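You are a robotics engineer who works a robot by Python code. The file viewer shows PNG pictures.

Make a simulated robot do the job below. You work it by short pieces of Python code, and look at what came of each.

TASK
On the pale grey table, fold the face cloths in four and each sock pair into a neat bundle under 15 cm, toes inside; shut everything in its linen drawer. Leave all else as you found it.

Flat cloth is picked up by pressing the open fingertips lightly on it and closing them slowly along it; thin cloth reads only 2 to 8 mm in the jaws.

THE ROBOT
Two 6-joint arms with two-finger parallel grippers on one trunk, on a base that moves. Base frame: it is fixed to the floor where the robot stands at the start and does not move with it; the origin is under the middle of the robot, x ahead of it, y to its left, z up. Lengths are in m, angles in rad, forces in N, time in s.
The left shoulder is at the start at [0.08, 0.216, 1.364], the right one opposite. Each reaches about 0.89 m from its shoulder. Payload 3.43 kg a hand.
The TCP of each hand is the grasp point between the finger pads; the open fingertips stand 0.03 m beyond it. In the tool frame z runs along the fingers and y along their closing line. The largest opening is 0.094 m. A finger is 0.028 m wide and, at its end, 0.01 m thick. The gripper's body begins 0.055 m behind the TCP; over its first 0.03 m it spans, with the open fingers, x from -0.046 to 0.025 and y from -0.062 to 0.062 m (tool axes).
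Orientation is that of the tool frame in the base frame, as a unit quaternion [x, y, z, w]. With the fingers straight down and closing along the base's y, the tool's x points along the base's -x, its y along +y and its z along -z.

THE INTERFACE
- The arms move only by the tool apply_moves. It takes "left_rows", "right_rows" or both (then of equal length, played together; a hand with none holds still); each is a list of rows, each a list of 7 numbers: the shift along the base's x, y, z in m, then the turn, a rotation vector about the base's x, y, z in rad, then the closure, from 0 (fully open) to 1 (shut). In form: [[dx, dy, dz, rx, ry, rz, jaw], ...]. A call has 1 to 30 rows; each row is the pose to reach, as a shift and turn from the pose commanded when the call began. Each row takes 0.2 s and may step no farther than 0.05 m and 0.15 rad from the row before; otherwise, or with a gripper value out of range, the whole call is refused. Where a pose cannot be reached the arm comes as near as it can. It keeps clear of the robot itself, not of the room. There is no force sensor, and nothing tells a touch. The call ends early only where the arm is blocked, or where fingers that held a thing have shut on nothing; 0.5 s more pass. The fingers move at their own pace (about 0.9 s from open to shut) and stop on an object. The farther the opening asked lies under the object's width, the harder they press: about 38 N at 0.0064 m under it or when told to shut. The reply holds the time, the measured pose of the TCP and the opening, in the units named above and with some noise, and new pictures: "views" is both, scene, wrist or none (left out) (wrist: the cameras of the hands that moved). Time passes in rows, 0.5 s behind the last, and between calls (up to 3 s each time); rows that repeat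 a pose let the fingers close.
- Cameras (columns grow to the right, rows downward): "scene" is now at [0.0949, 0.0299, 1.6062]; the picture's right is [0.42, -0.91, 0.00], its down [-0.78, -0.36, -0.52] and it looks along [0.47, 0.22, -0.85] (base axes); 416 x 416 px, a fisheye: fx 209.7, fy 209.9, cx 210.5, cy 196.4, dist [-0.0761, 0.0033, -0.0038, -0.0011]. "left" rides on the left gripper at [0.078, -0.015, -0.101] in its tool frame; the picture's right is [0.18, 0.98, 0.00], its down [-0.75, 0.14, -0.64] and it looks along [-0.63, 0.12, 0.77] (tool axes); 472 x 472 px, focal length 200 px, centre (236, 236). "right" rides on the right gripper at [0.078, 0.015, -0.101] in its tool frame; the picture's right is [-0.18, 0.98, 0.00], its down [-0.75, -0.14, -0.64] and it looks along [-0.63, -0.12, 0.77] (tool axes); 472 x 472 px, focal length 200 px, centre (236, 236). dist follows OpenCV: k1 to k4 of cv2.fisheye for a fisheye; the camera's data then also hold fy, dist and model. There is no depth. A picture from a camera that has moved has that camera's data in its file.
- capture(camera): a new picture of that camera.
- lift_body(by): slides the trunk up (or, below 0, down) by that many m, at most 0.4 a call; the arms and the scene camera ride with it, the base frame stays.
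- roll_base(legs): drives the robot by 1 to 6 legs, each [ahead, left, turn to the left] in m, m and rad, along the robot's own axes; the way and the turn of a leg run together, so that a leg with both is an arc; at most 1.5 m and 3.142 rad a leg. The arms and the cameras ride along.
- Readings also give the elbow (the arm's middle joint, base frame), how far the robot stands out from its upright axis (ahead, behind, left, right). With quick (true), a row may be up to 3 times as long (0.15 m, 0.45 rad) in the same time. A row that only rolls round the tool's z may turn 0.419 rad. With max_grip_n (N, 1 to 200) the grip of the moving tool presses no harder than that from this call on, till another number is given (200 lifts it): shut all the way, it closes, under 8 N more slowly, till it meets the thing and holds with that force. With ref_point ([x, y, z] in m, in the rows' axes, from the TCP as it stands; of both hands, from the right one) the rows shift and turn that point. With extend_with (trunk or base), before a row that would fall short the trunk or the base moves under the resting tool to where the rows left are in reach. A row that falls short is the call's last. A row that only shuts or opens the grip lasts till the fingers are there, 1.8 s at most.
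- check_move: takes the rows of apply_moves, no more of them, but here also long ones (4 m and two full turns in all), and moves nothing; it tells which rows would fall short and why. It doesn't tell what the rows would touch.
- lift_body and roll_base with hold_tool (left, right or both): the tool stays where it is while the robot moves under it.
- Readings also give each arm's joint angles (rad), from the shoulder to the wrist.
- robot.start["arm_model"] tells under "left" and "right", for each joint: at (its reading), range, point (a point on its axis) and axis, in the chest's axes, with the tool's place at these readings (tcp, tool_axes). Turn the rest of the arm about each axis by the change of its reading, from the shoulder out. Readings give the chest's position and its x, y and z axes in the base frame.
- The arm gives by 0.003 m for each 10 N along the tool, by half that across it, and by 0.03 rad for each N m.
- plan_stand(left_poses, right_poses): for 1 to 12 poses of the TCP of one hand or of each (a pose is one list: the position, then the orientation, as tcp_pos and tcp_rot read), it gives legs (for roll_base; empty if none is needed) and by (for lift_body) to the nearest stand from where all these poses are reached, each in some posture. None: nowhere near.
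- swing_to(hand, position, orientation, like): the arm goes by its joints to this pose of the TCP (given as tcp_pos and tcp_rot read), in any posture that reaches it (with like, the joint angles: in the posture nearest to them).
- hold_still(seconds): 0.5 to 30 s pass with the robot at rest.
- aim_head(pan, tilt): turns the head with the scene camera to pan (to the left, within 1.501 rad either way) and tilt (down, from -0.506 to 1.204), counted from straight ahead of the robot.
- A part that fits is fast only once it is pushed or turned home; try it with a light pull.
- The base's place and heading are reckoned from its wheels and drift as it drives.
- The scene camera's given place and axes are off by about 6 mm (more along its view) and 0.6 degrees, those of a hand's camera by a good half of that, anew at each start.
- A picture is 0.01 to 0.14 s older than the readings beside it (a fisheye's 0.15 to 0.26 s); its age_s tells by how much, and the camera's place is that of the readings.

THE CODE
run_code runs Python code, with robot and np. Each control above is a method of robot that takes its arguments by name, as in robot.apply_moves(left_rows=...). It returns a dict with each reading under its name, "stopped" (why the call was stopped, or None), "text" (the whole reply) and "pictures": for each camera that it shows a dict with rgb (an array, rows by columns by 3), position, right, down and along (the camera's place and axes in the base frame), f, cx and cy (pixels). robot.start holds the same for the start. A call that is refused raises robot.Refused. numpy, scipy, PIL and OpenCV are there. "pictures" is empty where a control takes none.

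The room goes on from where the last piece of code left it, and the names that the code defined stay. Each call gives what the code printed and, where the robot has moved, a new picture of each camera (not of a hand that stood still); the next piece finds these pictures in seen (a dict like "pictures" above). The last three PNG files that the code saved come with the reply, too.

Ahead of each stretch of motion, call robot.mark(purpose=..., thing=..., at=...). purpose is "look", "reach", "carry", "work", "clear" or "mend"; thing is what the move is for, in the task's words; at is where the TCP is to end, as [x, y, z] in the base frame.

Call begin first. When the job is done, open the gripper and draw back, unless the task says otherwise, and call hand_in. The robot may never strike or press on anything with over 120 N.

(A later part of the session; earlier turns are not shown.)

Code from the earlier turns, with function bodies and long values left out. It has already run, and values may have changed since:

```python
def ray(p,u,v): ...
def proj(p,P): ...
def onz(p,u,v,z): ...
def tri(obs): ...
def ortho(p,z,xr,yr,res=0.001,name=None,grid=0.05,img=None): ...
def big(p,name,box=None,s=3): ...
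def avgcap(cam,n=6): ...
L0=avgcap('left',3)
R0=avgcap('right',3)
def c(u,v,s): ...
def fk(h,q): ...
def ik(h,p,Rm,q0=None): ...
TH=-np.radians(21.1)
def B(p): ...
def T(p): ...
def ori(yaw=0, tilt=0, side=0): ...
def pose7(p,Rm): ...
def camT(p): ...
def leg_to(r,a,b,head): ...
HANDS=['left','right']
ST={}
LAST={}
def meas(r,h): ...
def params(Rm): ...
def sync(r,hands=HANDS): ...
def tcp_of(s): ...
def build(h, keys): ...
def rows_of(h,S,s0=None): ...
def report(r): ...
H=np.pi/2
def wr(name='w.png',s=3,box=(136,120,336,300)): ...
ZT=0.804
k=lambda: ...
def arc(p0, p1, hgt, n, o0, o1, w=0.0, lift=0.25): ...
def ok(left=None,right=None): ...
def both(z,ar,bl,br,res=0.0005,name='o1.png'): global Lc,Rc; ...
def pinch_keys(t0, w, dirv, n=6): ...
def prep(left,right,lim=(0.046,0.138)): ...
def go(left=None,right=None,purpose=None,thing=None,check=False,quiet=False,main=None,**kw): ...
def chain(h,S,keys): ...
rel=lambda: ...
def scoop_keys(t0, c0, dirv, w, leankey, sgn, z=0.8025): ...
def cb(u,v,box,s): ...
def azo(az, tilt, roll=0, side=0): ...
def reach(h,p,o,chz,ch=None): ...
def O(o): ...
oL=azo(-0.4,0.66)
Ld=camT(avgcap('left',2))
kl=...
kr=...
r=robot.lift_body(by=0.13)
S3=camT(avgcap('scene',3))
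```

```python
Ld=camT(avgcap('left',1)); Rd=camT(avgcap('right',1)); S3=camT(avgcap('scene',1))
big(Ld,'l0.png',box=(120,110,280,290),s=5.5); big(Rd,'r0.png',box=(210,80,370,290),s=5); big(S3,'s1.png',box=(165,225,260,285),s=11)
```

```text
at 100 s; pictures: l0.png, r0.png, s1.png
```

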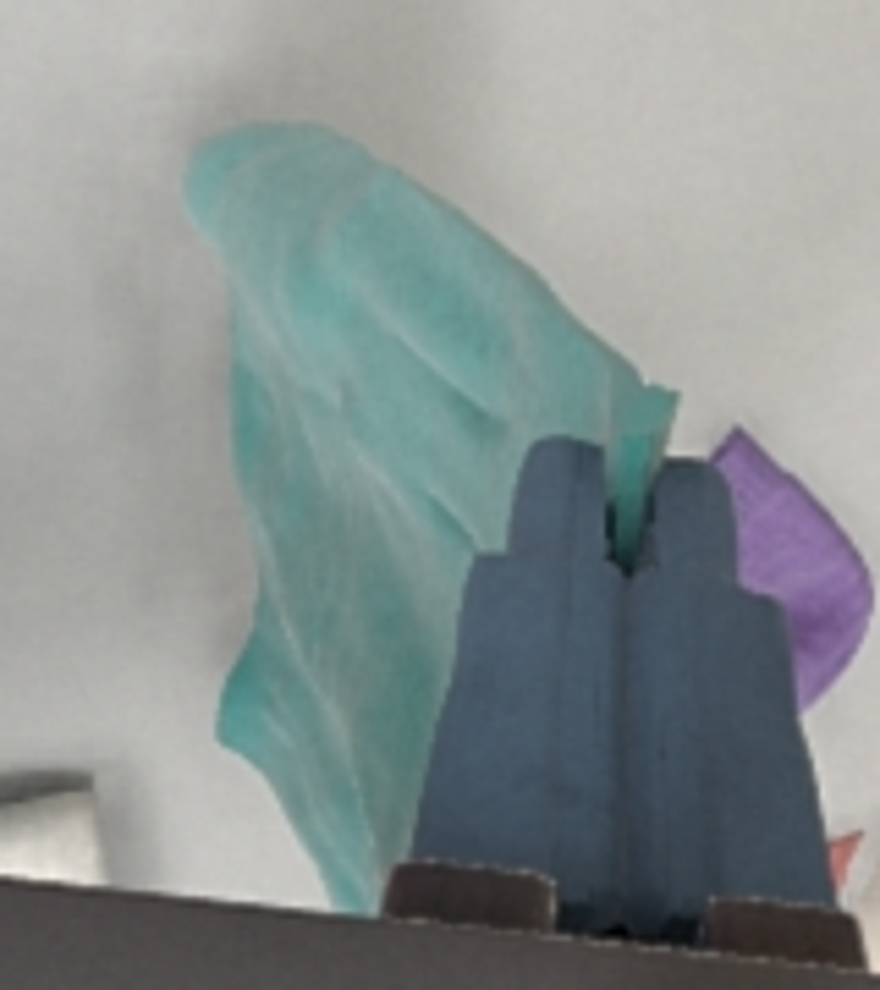

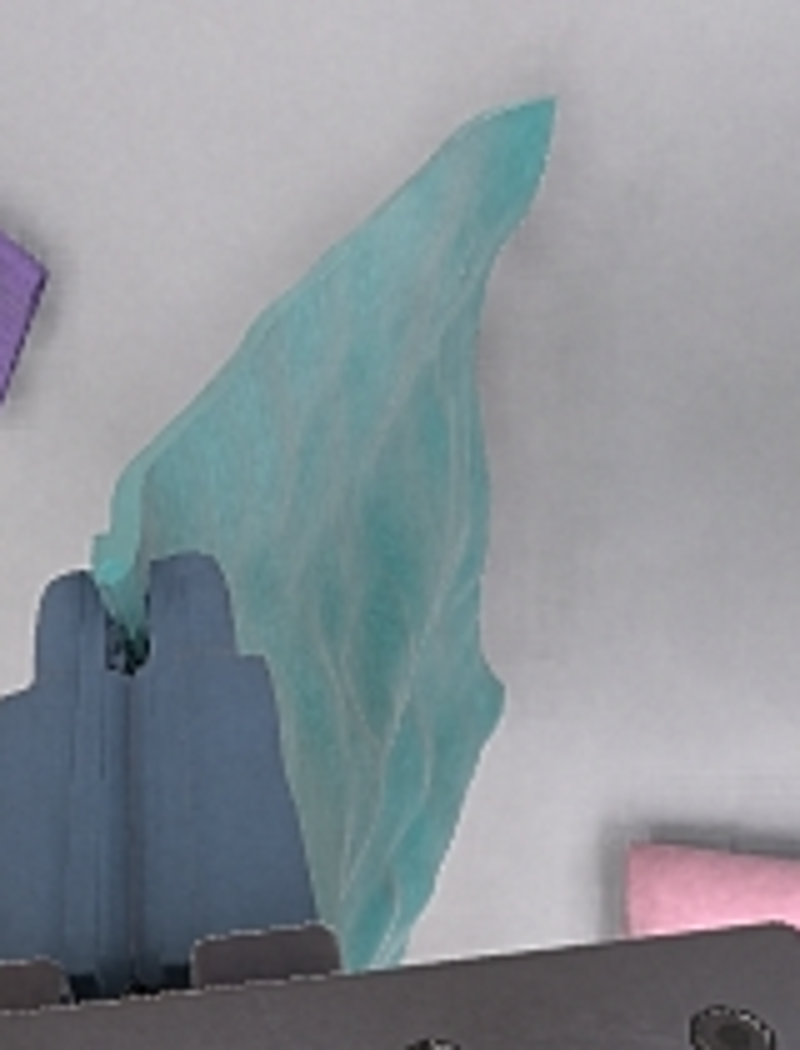

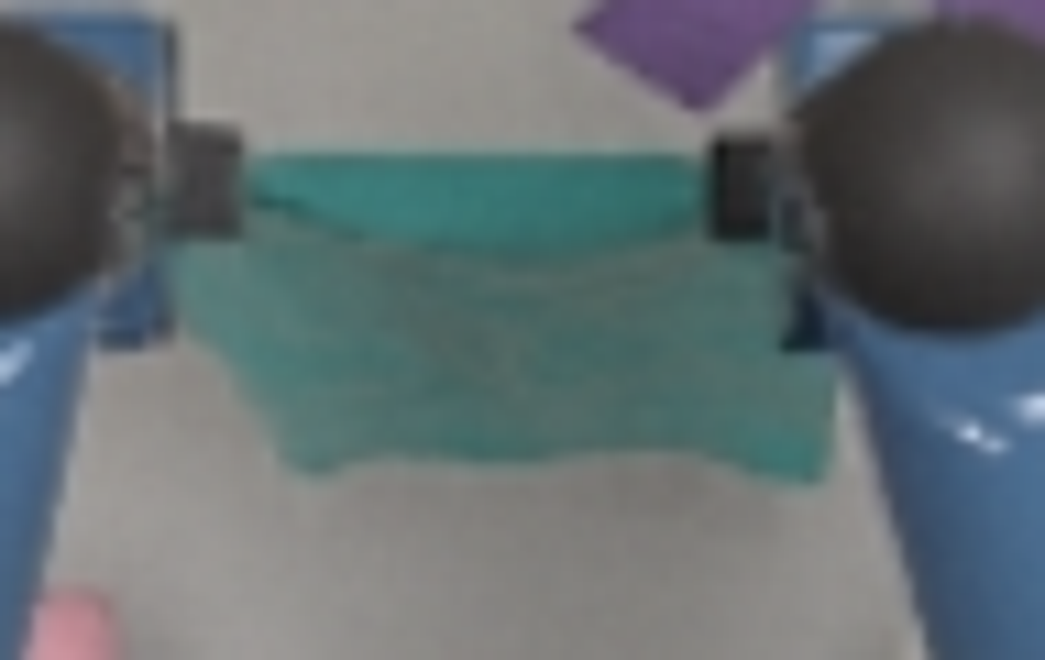

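```python
def lay(b): return [(6,dict(p=[0.735,b,1.065])),(8,dict(p=[0.74,b,1.045])),(11,dict(p=[0.68,b,0.995])),(16,dict(p=[0.575,b,0.90])),(21,dict(p=[0.472,b,0.826],tilt=0.42))]
rel2=lambda: [(22,{}),(24,dict(w=0.03,d=[-0.003,0,0.001],tilt=0.4)),(26,dict(w=0.035,d=[-0.018,0,0.0],tilt=0.3)),(28,dict(d=[-0.016,0,0.02],tilt=0.2)),(30,dict(d=[0.01,0,0.04],tilt=0.2))]
r=go(lay(0.535)+rel2(),lay(0.312)+rel2(),'work','spread the teal face cloth')
S3=camT(avgcap('scene',3)); ortho(S3,0.812,(0.35,0.9),(0.1,0.75),res=0.0008,name='o2.png');
wr(s=1.5,box=(0,0,472,360))
```

```text
left tip [0.4445 0.5344 0.8878] err mm [-0.5 -0.6  0.8] ori [-1.573  0.205 -0.002] w 0.034 q [-0.494, -0.353, 0.0, 2.032, -0.094, -1.497, -1.082]
right tip [0.4444 0.3113 0.8876] err mm [-0.6 -0.7  0.6] ori [1.568 0.197 0.   ] w 0.0335 q [-0.454, -0.363, 0.0, 2.039, -0.087, -1.499, -1.112]
t 106.9 stopped None chest z 1.4735
at 107 s; pictures: scene, right, left, o2.png, w.png
```

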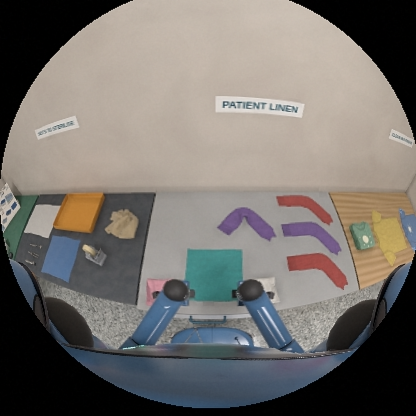

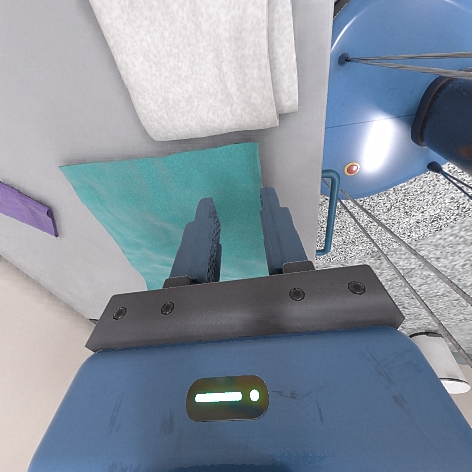

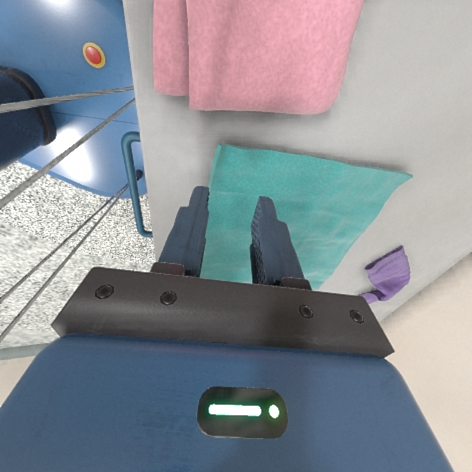

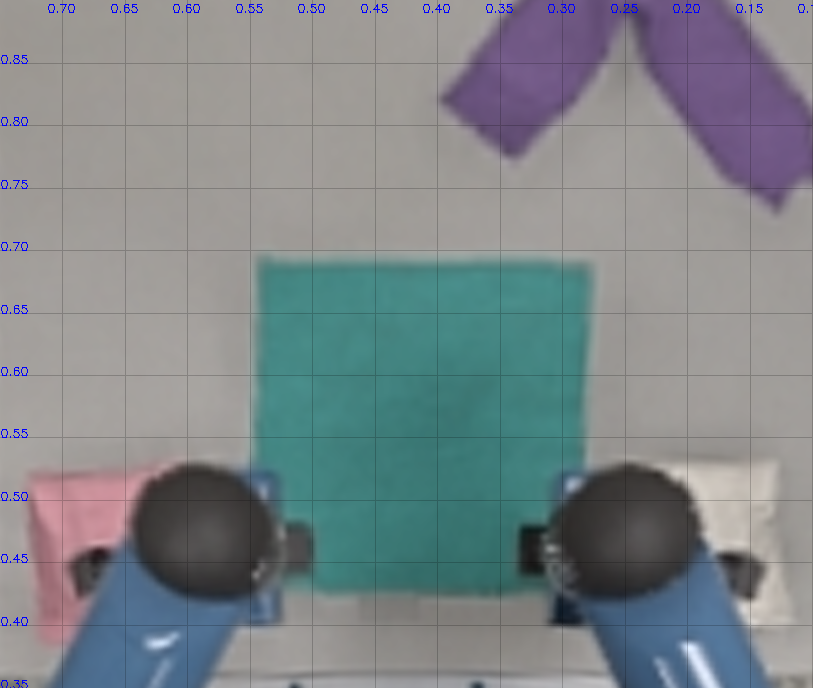

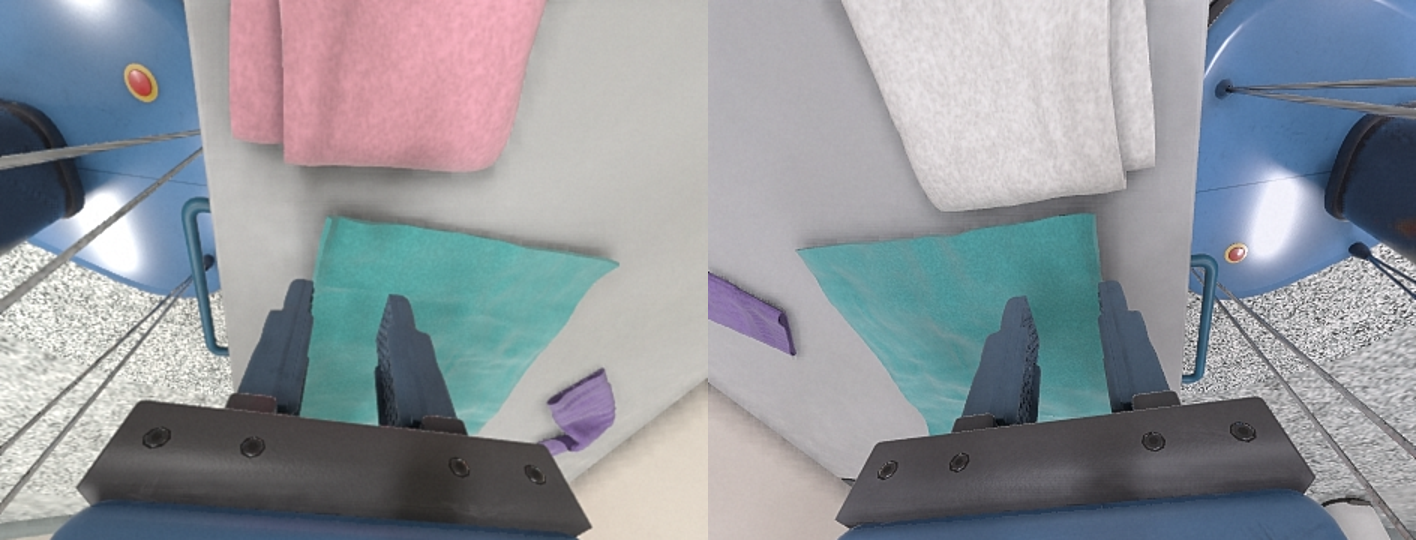

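```python
Lc=camT(avgcap('left',1)); Rc=camT(avgcap('right',1))
FL=onz(Lc,412,176,0.811);NL=onz(Lc,219,144,0.811);FR=onz(Rc,59,166,0.811);NR=onz(Rc,258,142,0.811)
print(FL,FR,NL,NR)
pl=[0.686,0.531]; pr=[0.683,0.301]
kl=[(4,dict(p=[0.59,0.533,0.875],tilt=0.08,w=0.04)),(8,dict(p=[*pl,0.84],tilt=0))]
kr=[(4,dict(p=[0.59,0.305,0.875],tilt=0.08,w=0.04)),(8,dict(p=[*pr,0.84],tilt=0))]
r=go(kl,kr,'reach','teal face cloth')
both(0.811,(0.55,0.78),(0.42,0.65),(0.2,0.45))
```

```text
[0.70802854 0.54506445 0.811     ] [0.69285188 0.28584456 0.811     ] [0.44038505 0.55289205 0.811     ] [0.43368101 0.29067991 0.811     ]
left tip [0.6858 0.5298 0.8406] err mm [-0.2 -1.2  0.6] ori [-1.575e+00  3.000e-03  1.000e-03] w 0.041 q [-0.23, 0.468, 0.0, 0.932, -0.002, -1.395, -1.346]
right tip [0.6832 0.3004 0.8398] err mm [ 0.2 -0.6 -0.2] ori [ 1.569 -0.002  0.004] w 0.0394 q [-0.175, 0.438, 0.0, 0.977, 0.003, -1.417, -1.391]
t 109.5 stopped None chest z 1.4735
at 109 s; pictures: scene, right, left, o1.png
```

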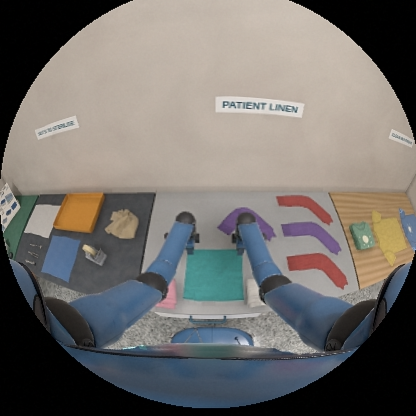

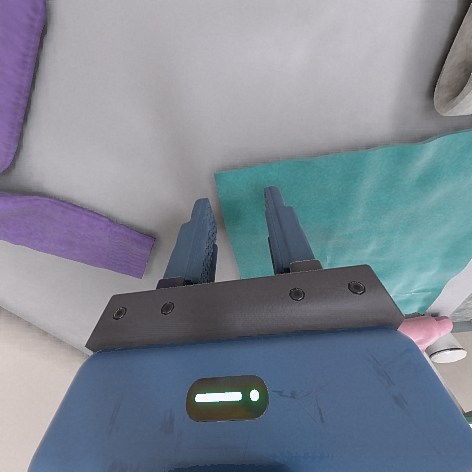

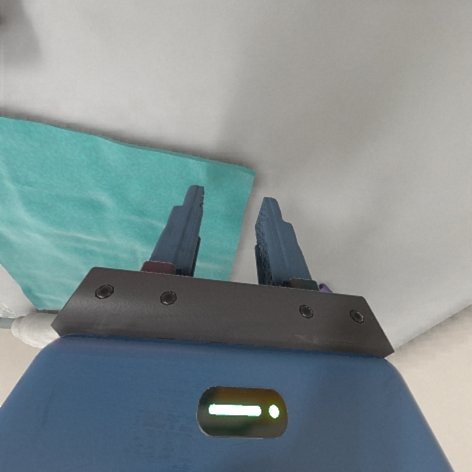

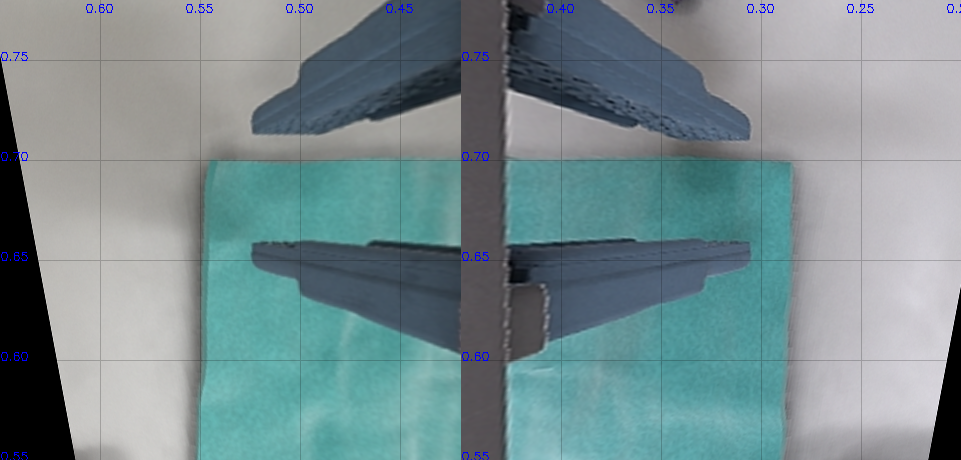

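```python
kl=[(3,dict(p=[0.684,0.527,0.802])),(4,{})]+pinch_keys(4,0.04,[-1,0])
kr=[(3,dict(p=[0.684,0.304,0.802])),(4,{})]+pinch_keys(4,0.04,[-1,0])
r=go(kl,kr,'reach','teal face cloth')
assert r['left_width']>0.002 and r['right_width']>0.002
Sl=arc(ST['left'][:3],[0.482,0.533,ZT+0.022],0.075,14,ST['left'][3:6],[-H,0.45,0],lift=0.5)
Sr=arc(ST['right'][:3],[0.477,0.310,ZT+0.022],0.075,14,ST['right'][3:6],[H,0.45,0],lift=0.5)
rel=lambda: [(1,{}),(3,dict(w=0.03,d=[-0.003,0,0.003],tilt=0.43)),(5,dict(w=0.035,d=[-0.018,0,0.002],tilt=0.32)),(7,dict(d=[-0.016,0,0.02],tilt=0.22))]
Sl=chain('left',Sl,rel()+[(11,dict(p=[0.48,0.58,0.885],tilt=0.12))])
Sr=chain('right',Sr,rel()+[(11,dict(p=[0.48,0.32,0.885],tilt=0.12))])
r=go(Sl,Sr,'work','fold the teal face cloth in half')
both(0.814,(0.36,0.65),(0.38,0.68),(0.18,0.48))
S3=camT(avgcap('scene',2)); ortho(S3,0.813,(0.3,0.75),(0.05,0.8),res=0.0008,name='o2.png');
```

```text
left tip [0.6656 0.5259 0.8039] err mm [-1.4 -1.1  1.9] ori [-1.575e+00 -2.000e-03  1.000e-03] w 0.0049 q [-0.248, 0.456, 0.0, 0.827, 0.0, -1.286, -1.33]
right tip [0.6679 0.3034 0.8041] err mm [ 0.9 -0.6  2.1] ori [1.566 0.002 0.006] w 0.0044 q [-0.185, 0.429, 0.0, 0.871, 0.007, -1.299, -1.379]
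t 113.4 stopped None chest z 1.4735
left tip [0.4792 0.5789 0.8865] err mm [-0.8 -1.1  1.5] ori [-1.57   0.118 -0.005] w 0.0332 q [-0.244, -0.253, 0.0, 1.96, -0.024, -1.592, -1.333]
right tip [0.4795 0.3191 0.886 ] err mm [-0.5 -0.9  1. ] ori [1.569e+00 1.150e-01 1.000e-03] w 0.0338 q [-0.391, -0.216, 0.0, 1.927, -0.044, -1.604, -1.178]
t 119.0 stopped None chest z 1.4735
at 119 s; pictures: scene, right, left, o1.png, o2.png
```

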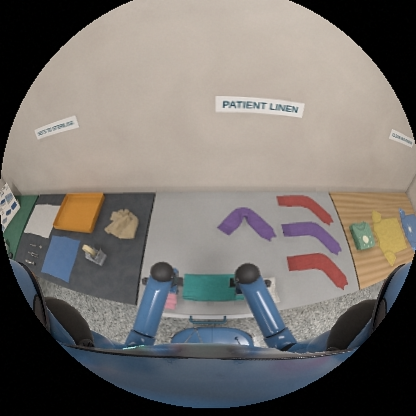

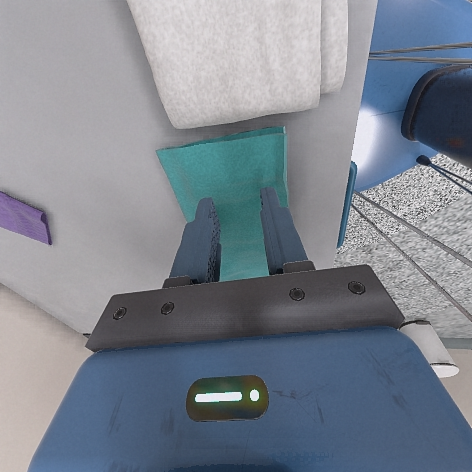

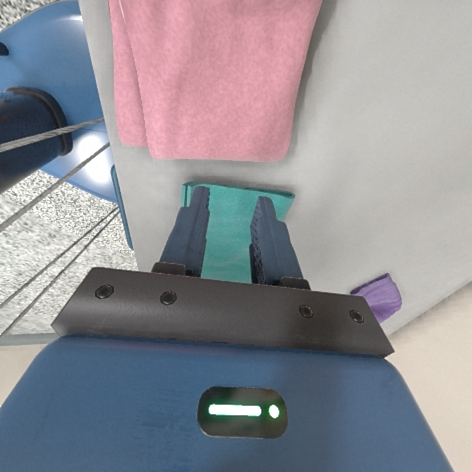

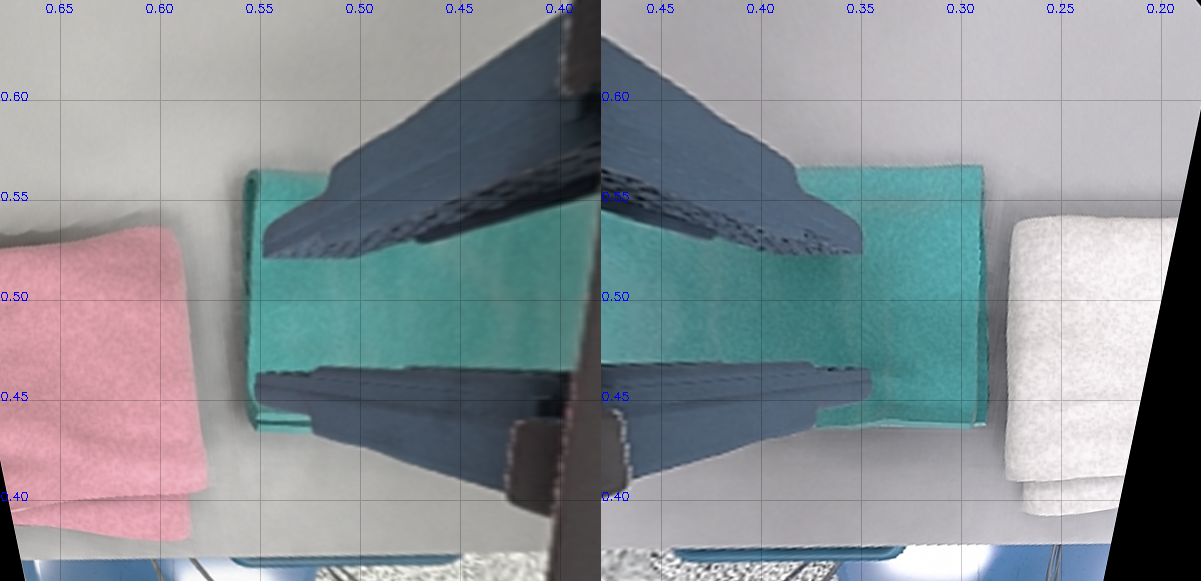

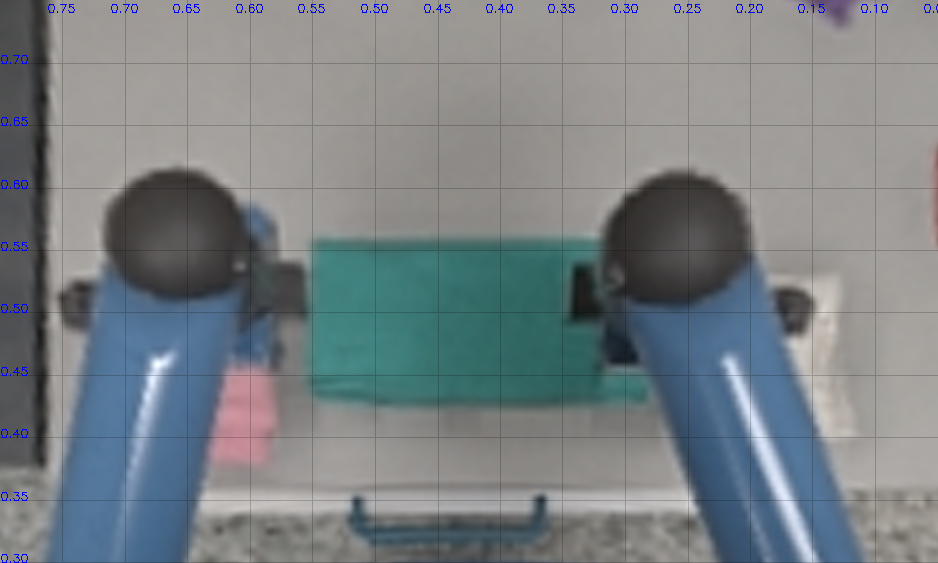

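```python
kr=[(6,dict(p=[0.497,0.43,0.875],yaw=0.8,tilt=0.05,side=-0.05,w=0.05)),(12,dict(p=[0.498,0.532,0.84],yaw=0,tilt=0,side=-0.085,w=0.058)),(15,dict(z=0.8025))]+scoop_keys(15,[0.498,0.532],[0,-1],0.058,'side',-1)
kl=[(6,dict(p=[0.47,0.73,0.925],yaw=-0.85)),(13,dict(p=[0.47,0.80,0.94],yaw=0,tilt=0.2,w=0.06))]
r=go(kl,kr,'reach','teal face cloth',main='right')
Rd=camT(avgcap('right',1)); big(Rd,'r0.png',box=(60,40,380,320),s=2.5)
```

```text
left tip [0.4695 0.7997 0.9408] err mm [-0.5 -0.3  0.8] ori [ 0.     0.204 -0.003] w 0.0602 q [0.599, -0.204, 0.0, 2.08, 0.117, -1.707, -0.576]
right tip [0.4982 0.5066 0.8054] err mm [0.2 1.6 2.9] ori [ 0.001  0.003 -0.258] w 0.0105 q [-0.862, 0.379, 0.0, 0.93, -0.169, -1.506, 0.89]
t 124.9 stopped None chest z 1.4735
at 125 s; pictures: scene, right, left, r0.png
```

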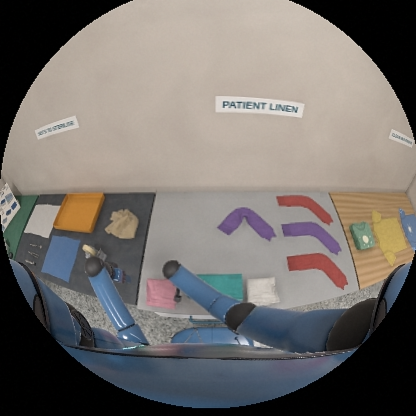

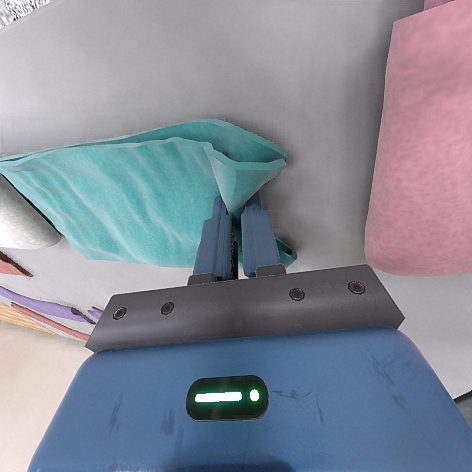

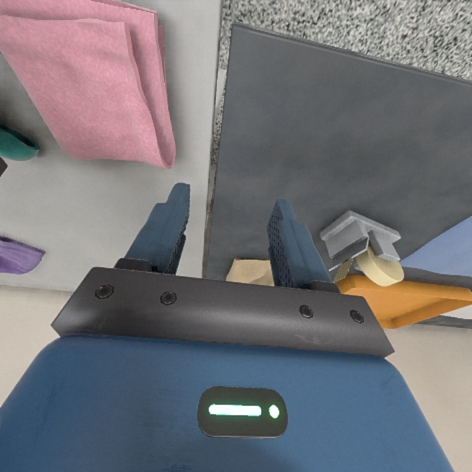

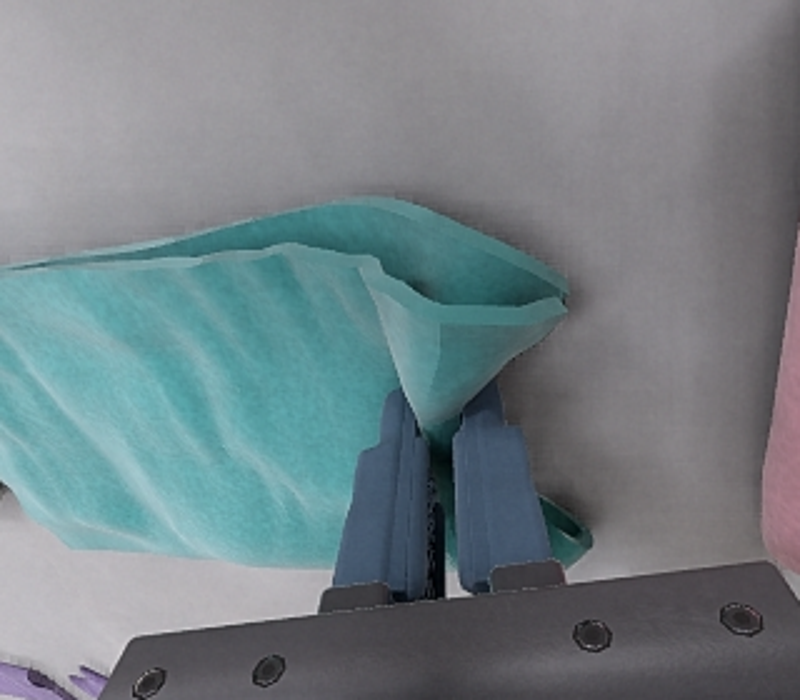

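```python
Sr=arc(ST['right'][:3],[0.499,0.341,ZT+0.032],0.065,14,ST['right'][3:6],[0,0,0.75],lift=0.5)
Sr=chain('right',Sr,[(1,{}),(3,dict(w=0.03,d=[0,-0.002,0.004])),(6,dict(w=0.035,d=[0,-0.038,0.003],side=0.66,tilt=0.05)),(8,dict(d=[0,-0.025,0.022],side=0.48,tilt=0.1)),(13,dict(p=[0.52,0.28,0.93],side=0.05,tilt=0.2,w=0.05))])
r=go(None,Sr,'work','fold the teal face cloth in four')
Rd=camT(avgcap('right',2))
ortho(Rd,0.822,(0.35,0.62),(0.08,0.5),res=0.0004,name='o1.png')
# table legs and base outline
R0T=camT(R0); L0T=camT(L0)
for uv in [(222,312),(258,317),(250,462)]: print('leg',onz(R0T,*c(*uv,2),0))
for uv in [(482,395),(500,402)]: print('legL',onz(L0T,*c(*uv,2),0))
for uv in [(265,122),(690,10),(370,160),(620,85),(200,10)]: print('base',onz(R0,*c(*uv,2),0.12))
```

```text
left tip [0.47   0.7996 0.9406] err mm [-0.  -0.4  0.6] ori [ 0.     0.204 -0.003] w 0.0602 q [0.599, -0.204, 0.0, 2.08, 0.117, -1.707, -0.576]
right tip [0.5199 0.2792 0.931 ] err mm [-0.1 -0.8  1. ] ori [0.001 0.205 0.051] w 0.05 q [-0.195, -0.195, 0.0, 2.04, 0.007, -1.634, 0.202]
t 130.8 stopped None chest z 1.4734
leg [ 6.26653225e-01 -4.19737046e-01  1.11022302e-16]
leg [ 6.23414739e-01 -3.41029110e-01  1.11022302e-16]
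leg [ 1.07161769 -0.43124721  0.        ]
legL [0.61631878 0.73714651 0.        ]
legL [0.60814421 0.79265564 0.        ]
base [ 0.16379987 -0.30910953  0.12      ]
base [0.16463674 0.30917271 0.12      ]
base [ 0.23667395 -0.16761919  0.12      ]
base [0.22165361 0.22048883 0.12      ]
base [ 0.04367705 -0.33697874  0.12      ]
at 131 s; pictures: scene, right, o1.png
```

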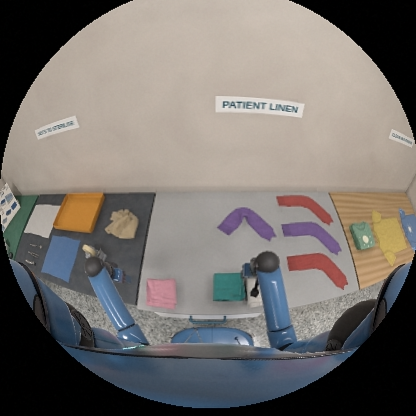

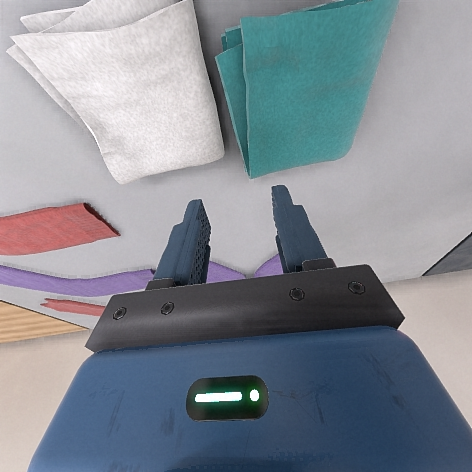

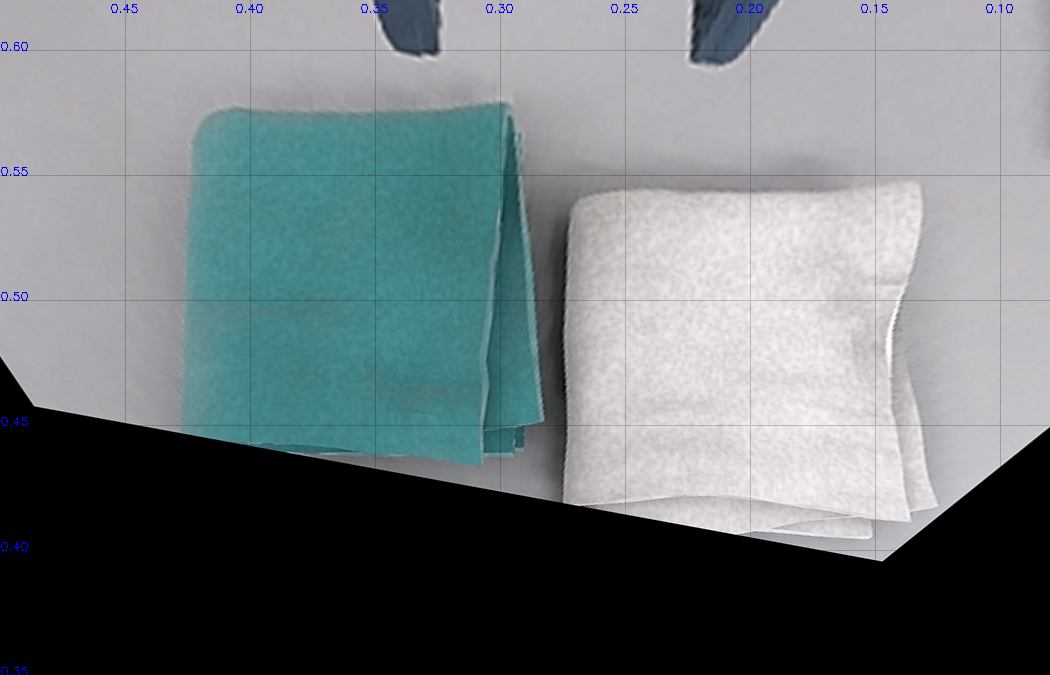

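```python
def drive(a,b,head=0,purpose='reach',thing='socks',**kw):
    r0=LAST['r']; lg=leg_to(r0,a,b,head); cur=T([*r0['robot x, y, heading'][:2],0])
    robot.mark(purpose=purpose,thing=thing,at=[float(x) for x in B(tcp_of(ST['right'])[0]+np.array([a,b,0])-cur)])
    r=robot.roll_base(legs=[lg],**kw); LAST['r']=r
    if r['stopped']: print(r['text'])
    sync(r); print('base',np.round(T([*r['robot x, y, heading'][:2],0]),4),round(r['robot x, y, heading'][2]-TH,4)); report(r)
    return r
def trunk(by):
    z0=LAST['r']['chest position'][2]; r=robot.lift_body(by=by); LAST['r']=r
    for h in HANDS: ST[h][2]+=r['chest position'][2]-z0
    report(r); return r
r=drive(0.215,0.0)
S4=camT(avgcap('scene',6)); ortho(S4,0.809,(0.35,1.1),(-0.42,0.5),res=0.0008,name='o2.png',grid=0.05);
```

```text
base [0.2162 0.012  0.    ] 0.0073
left tip [0.5742 0.3824 0.9415] err mm [0. 0. 0.] ori [ 0.004  0.204 -0.   ] w 0.0602 q [0.597, -0.206, 0.0, 2.082, 0.117, -1.707, -0.574]
right tip [ 0.6261 -0.1371  0.9305] err mm [0. 0. 0.] ori [0.006 0.202 0.055] w 0.05 q [-0.194, -0.195, 0.0, 2.039, 0.01, -1.634, 0.202]
t 133.9 stopped None chest z 1.4735
at 134 s; pictures: scene, right, left, o2.png
```

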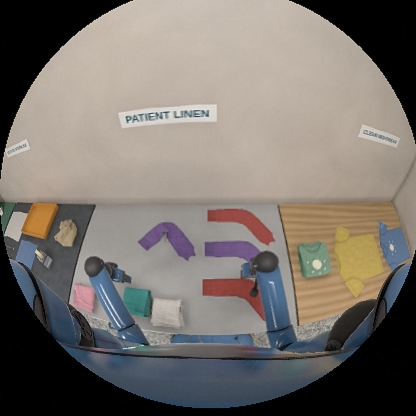

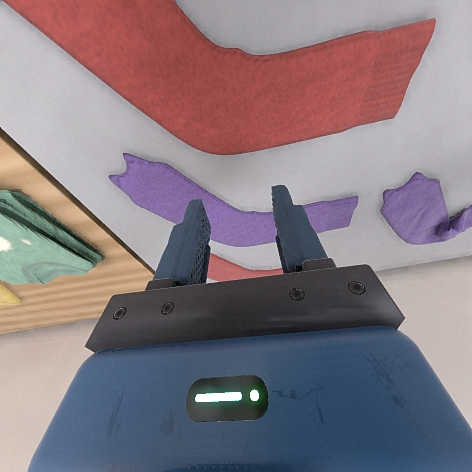

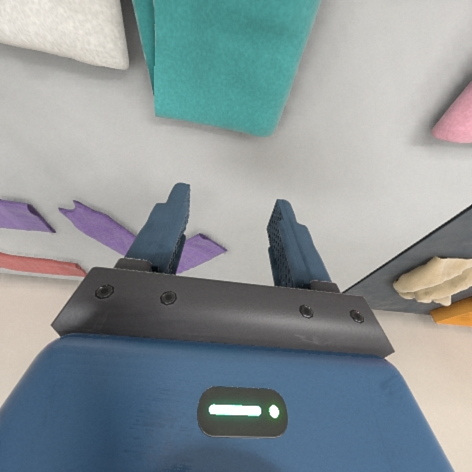

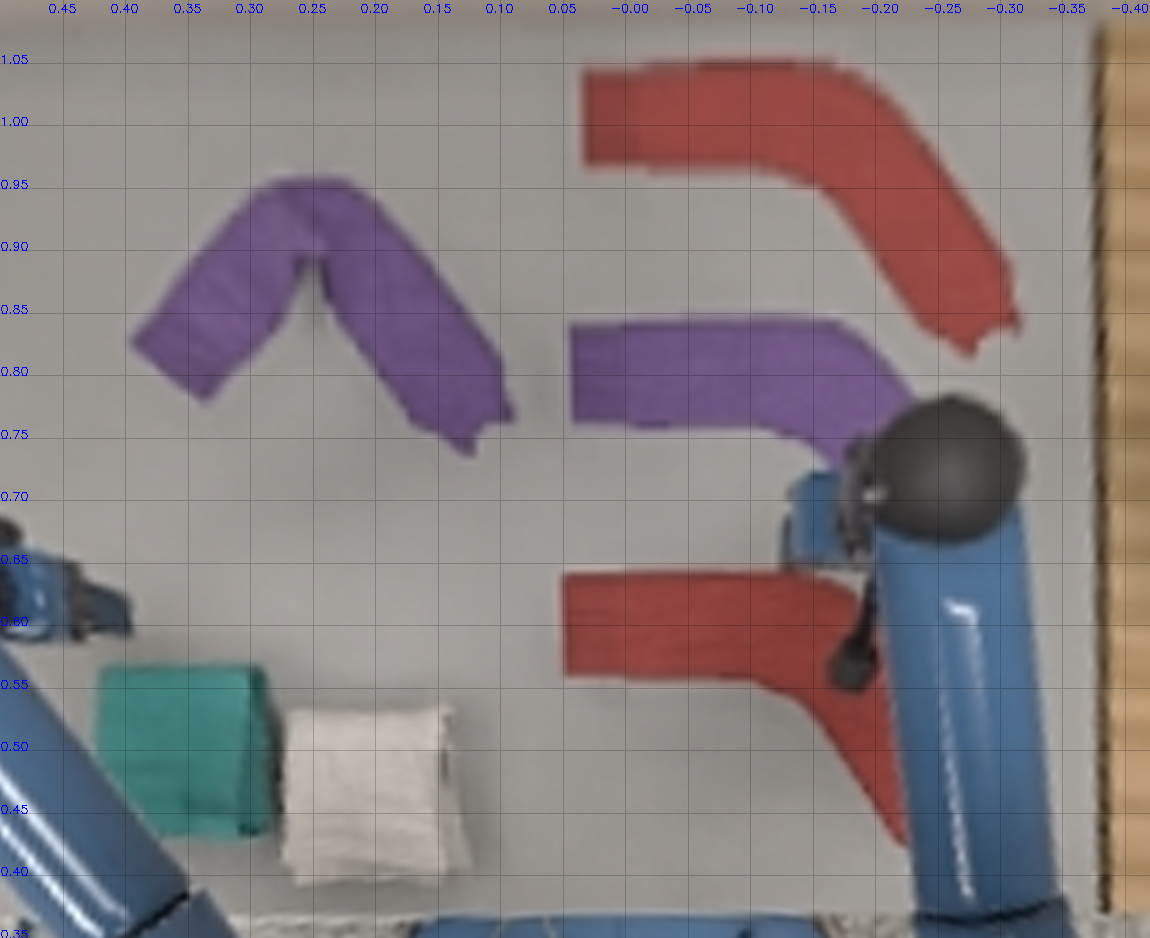

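```python
R4=camT(avgcap('right',3)); L4=camT(avgcap('left',3))
for n,uv in dict(R1cuffnear=(436,18),R1cufffar=(395,118),P2horn1=(124,153),P2horn2=(109,178),P2cuffnear=(359,195.5),P2cufffar=(348,227),P1horn=(417,172),P1horn2=(385,190)).items(): print(n,np.round(onz(R4,*uv,0.809),4))
kl=[(5,dict(p=[0.71,0.37,0.965],yaw=0.4,tilt=0.12)),(10,dict(p=[0.82,0.355,0.965],yaw=0.87,tilt=0,side=0,w=0.045))]
kr=[(5,dict(p=[0.71,0.0,0.96],yaw=-0.45,tilt=0.12)),(10,dict(p=[0.775,0.125,0.965],yaw=-0.96,tilt=0,side=0,w=0.045))]
r=go(kl,kr,'reach','purple sock')
r=trunk(-0.11)
both(0.809,(0.70,0.98),(0.2,0.48),(0.0,0.3))
```

```text
R1cuffnear [0.5714 0.0585 0.809 ]
R1cufffar [0.6517 0.0591 0.809 ]
P2horn1 [ 0.6233 -0.2603  0.809 ]
P2horn2 [ 0.6496 -0.2983  0.809 ]
P2cuffnear [0.7682 0.0527 0.809 ]
P2cufffar [0.8485 0.0558 0.809 ]
P1horn [0.7418 0.1288 0.809 ]
P1horn2 [0.7669 0.0927 0.809 ]
left tip [0.8197 0.3568 0.9644] err mm [-0.3  1.8 -0.6] ori [ 0.867 -0.002  0.003] w 0.0452 q [0.236, 0.538, 0.0, 1.21, -0.003, -1.745, 0.623]
right tip [0.7746 0.1262 0.9653] err mm [-0.4  1.2  0.3] ori [-0.956  0.    -0.006] w 0.0439 q [-0.606, 0.682, 0.0, 0.958, -0.007, -1.642, 1.569]
t 137.1 stopped None chest z 1.4735
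left tip [0.8197 0.3561 0.8555] err mm [-0.3  1.1  0.8] ori [0.867 0.    0.003] w 0.0452 q [0.234, 0.538, 0.0, 1.211, -0.003, -1.747, 0.625]
right tip [0.7747 0.1257 0.8561] err mm [-0.3  0.7  1.4] ori [-0.956  0.    -0.006] w 0.0439 q [-0.604, 0.684, 0.0, 0.958, -0.005, -1.644, 1.567]
t 139.0 stopped None chest z 1.3632
at 139 s; pictures: scene, right, left, o1.png
```

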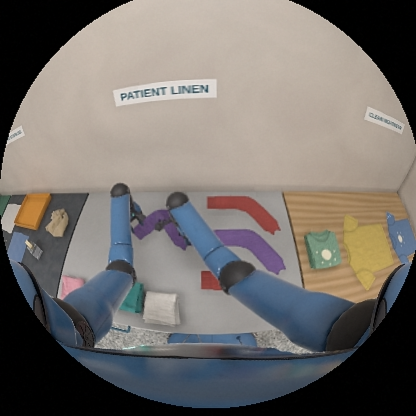

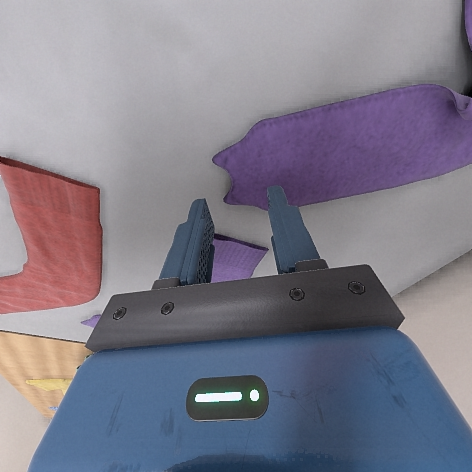

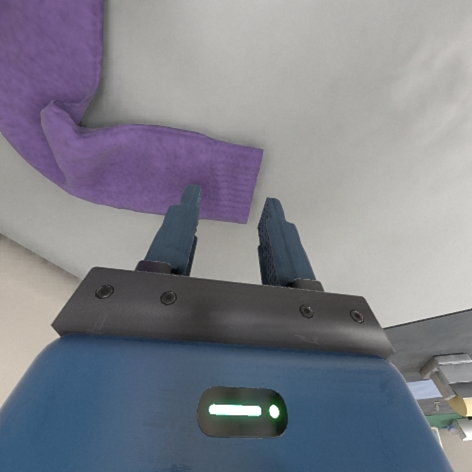

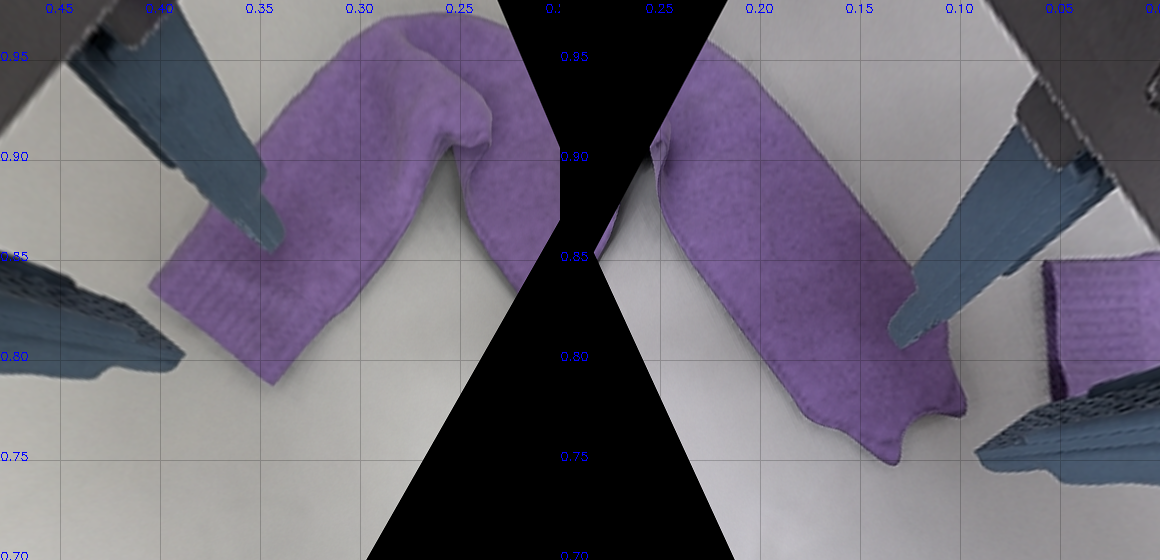

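```python
u=np.array([0.78,-0.626]); v=np.array([0.81,0.585])
kl=[(2,dict(p=[0.8347,0.3567,0.83],yaw=0.895)),(5,dict(z=0.8025)),(6,{})]+pinch_keys(6,0.045,u)+[(19,dict(p=[0.86,0.345,0.86],yaw=0.7,tilt=0.1))]
kr=[(2,dict(p=[0.7933,0.138,0.83],yaw=-0.945)),(5,dict(z=0.8025)),(6,{})]+pinch_keys(6,0.045,v)+[(19,dict(p=[0.795,0.12,0.86],tilt=0.1))]
r=go(kl,kr,'reach','purple sock'); wr(s=1.5,box=(0,0,472,360))
```

```text
Traceback (most recent call last):
  File "code54", line 5, in <module>
    r=go(kl,kr,'reach','purple sock'); wr(s=1.5,box=(0,0,472,360))
  File "code24", line 23, in go
    if 'every row is in reach' not in t and not kw.pop('force',False): raise Exception(t)
                                                                       ^^^^^^^^^^^^^^^^^^
Exception: right hand would fall short: row 10, 11, 12, 13, 14, 15, 16 (row 10: the arm is stretched; short by 0.005 m and 0.0 rad; another posture of the arm reaches the last pose; with extend_with the robot looks for a place from which the rows are in reach)
at 139 s; pictures: scene
```

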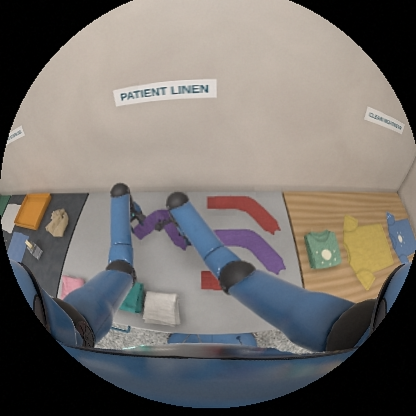

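```python
r=trunk(-0.025)
kl=[(2,dict(p=[0.8347,0.3567,0.822],yaw=0.895)),(4,dict(z=0.8025)),(5,{})]+pinch_keys(5,0.045,u)+[(18,dict(p=[0.86,0.345,0.86],yaw=0.7,tilt=0.1))]
kr=[(2,dict(p=[0.7933,0.138,0.822],yaw=-0.945)),(4,dict(z=0.8025)),(5,{})]+pinch_keys(5,0.045,v)+[(18,dict(p=[0.795,0.12,0.86],tilt=0.1))]
r=go(kl,kr,'reach','purple sock'); wr(s=1.5,box=(0,0,472,360))
```

```text
left tip [0.8194 0.3566 0.8302] err mm [-0.6  1.6  0.3] ori [0.867 0.    0.003] w 0.0452 q [0.236, 0.538, 0.0, 1.21, -0.003, -1.747, 0.623]
right tip [0.7746 0.1258 0.8314] err mm [-0.4  0.8  1.5] ori [-0.956  0.003 -0.005] w 0.0439 q [-0.604, 0.682, 0.0, 0.96, -0.005, -1.646, 1.569]
t 140.0 stopped None chest z 1.3384
left tip [0.8596 0.3465 0.8592] err mm [-0.4  1.5 -0.8] ori [0.704 0.096 0.003] w 0.0032 q [0.209, 0.592, 0.0, 1.206, 0.017, -1.703, 0.49]
right tip [0.7948 0.1204 0.8604] err mm [-0.2  0.4  0.4] ori [-0.946  0.098 -0.008] w 0.0036 q [-0.6, 0.661, 0.0, 1.084, -0.061, -1.67, 1.545]
t 144.2 stopped None chest z 1.3388
at 144 s; pictures: scene, right, left, w.png
```

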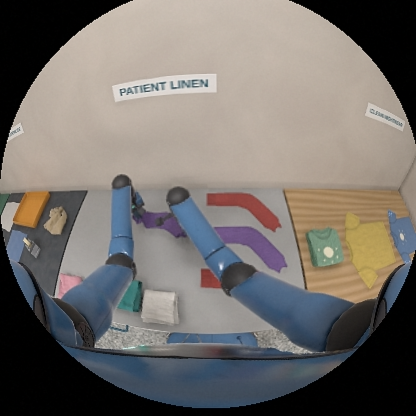

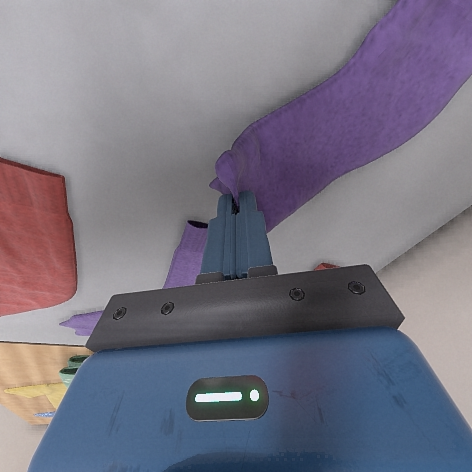

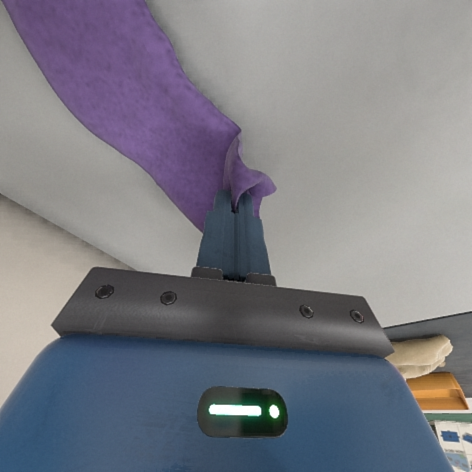

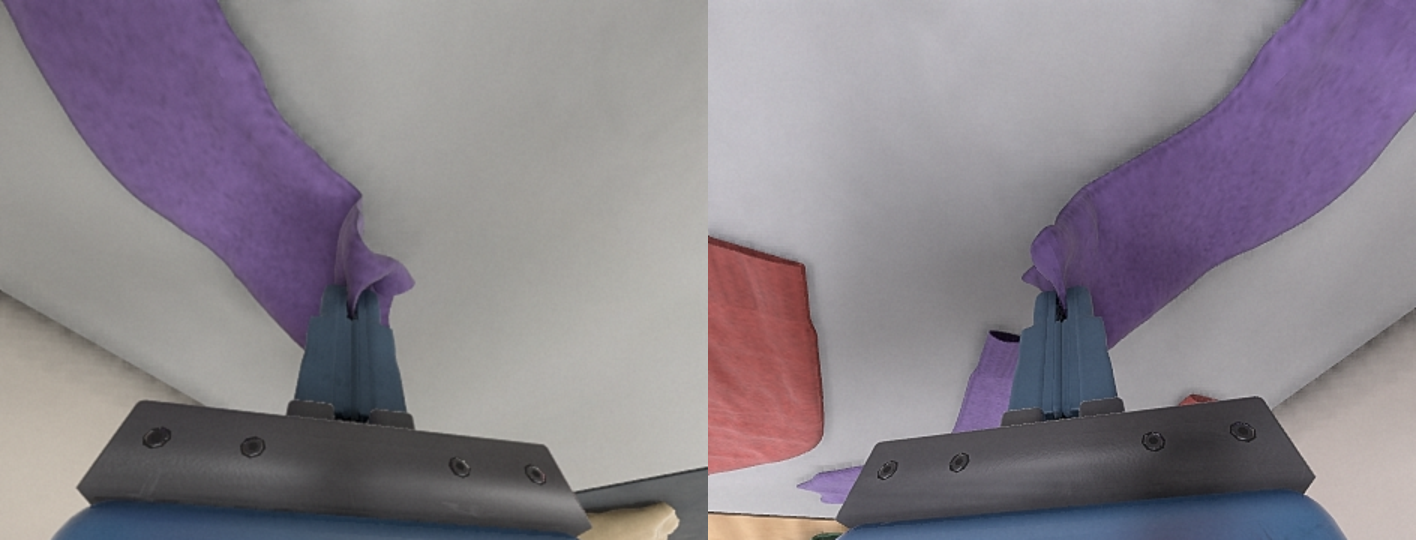

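```python
kl=[(4,dict(p=[0.885,0.325,0.95],yaw=0.35,tilt=0.4)),(8,dict(p=[0.89,0.17,0.965],yaw=0.1,tilt=0.5)),(13,dict(p=[0.888,-0.02,0.935],yaw=0,tilt=0.45)),(16,dict(p=[0.865,-0.022,0.89],tilt=0.28)),(21,dict(p=[0.811,0.004,0.826],tilt=0.03))]
kr=[(4,dict(p=[0.775,0.075,0.95],tilt=0.4)),(8,dict(p=[0.765,-0.08,0.965],tilt=0.5)),(13,dict(p=[0.759,-0.268,0.935],tilt=0.45)),(16,dict(p=[0.736,-0.270,0.89],tilt=0.28)),(21,dict(p=[0.682,-0.244,0.826],tilt=0.03))]
r=go(kl,kr,'carry','purple sock'); wr(s=1.5,box=(0,0,472,360))
S3=camT(avgcap('scene',3)); ortho(S3,0.812,(0.5,1.1),(-0.42,0.2),res=0.0008,name='o2.png');
```

```text
left tip [0.8107 0.0054 0.8255] err mm [-0.3  1.4 -0.5] ori [ 0.004  0.029 -0.003] w 0.0032 q [-0.419, 0.585, 0.0, 1.114, -0.009, -1.669, 0.414]
right tip [ 0.6815 -0.2439  0.8267] err mm [-0.5  0.1  0.7] ori [-0.946  0.03  -0.005] w 0.0036 q [0.11, 0.077, 0.0, 1.868, -0.002, -1.915, 0.841]
t 149.3 stopped None chest z 1.3388
at 149 s; pictures: scene, right, left, w.png, o2.png
```

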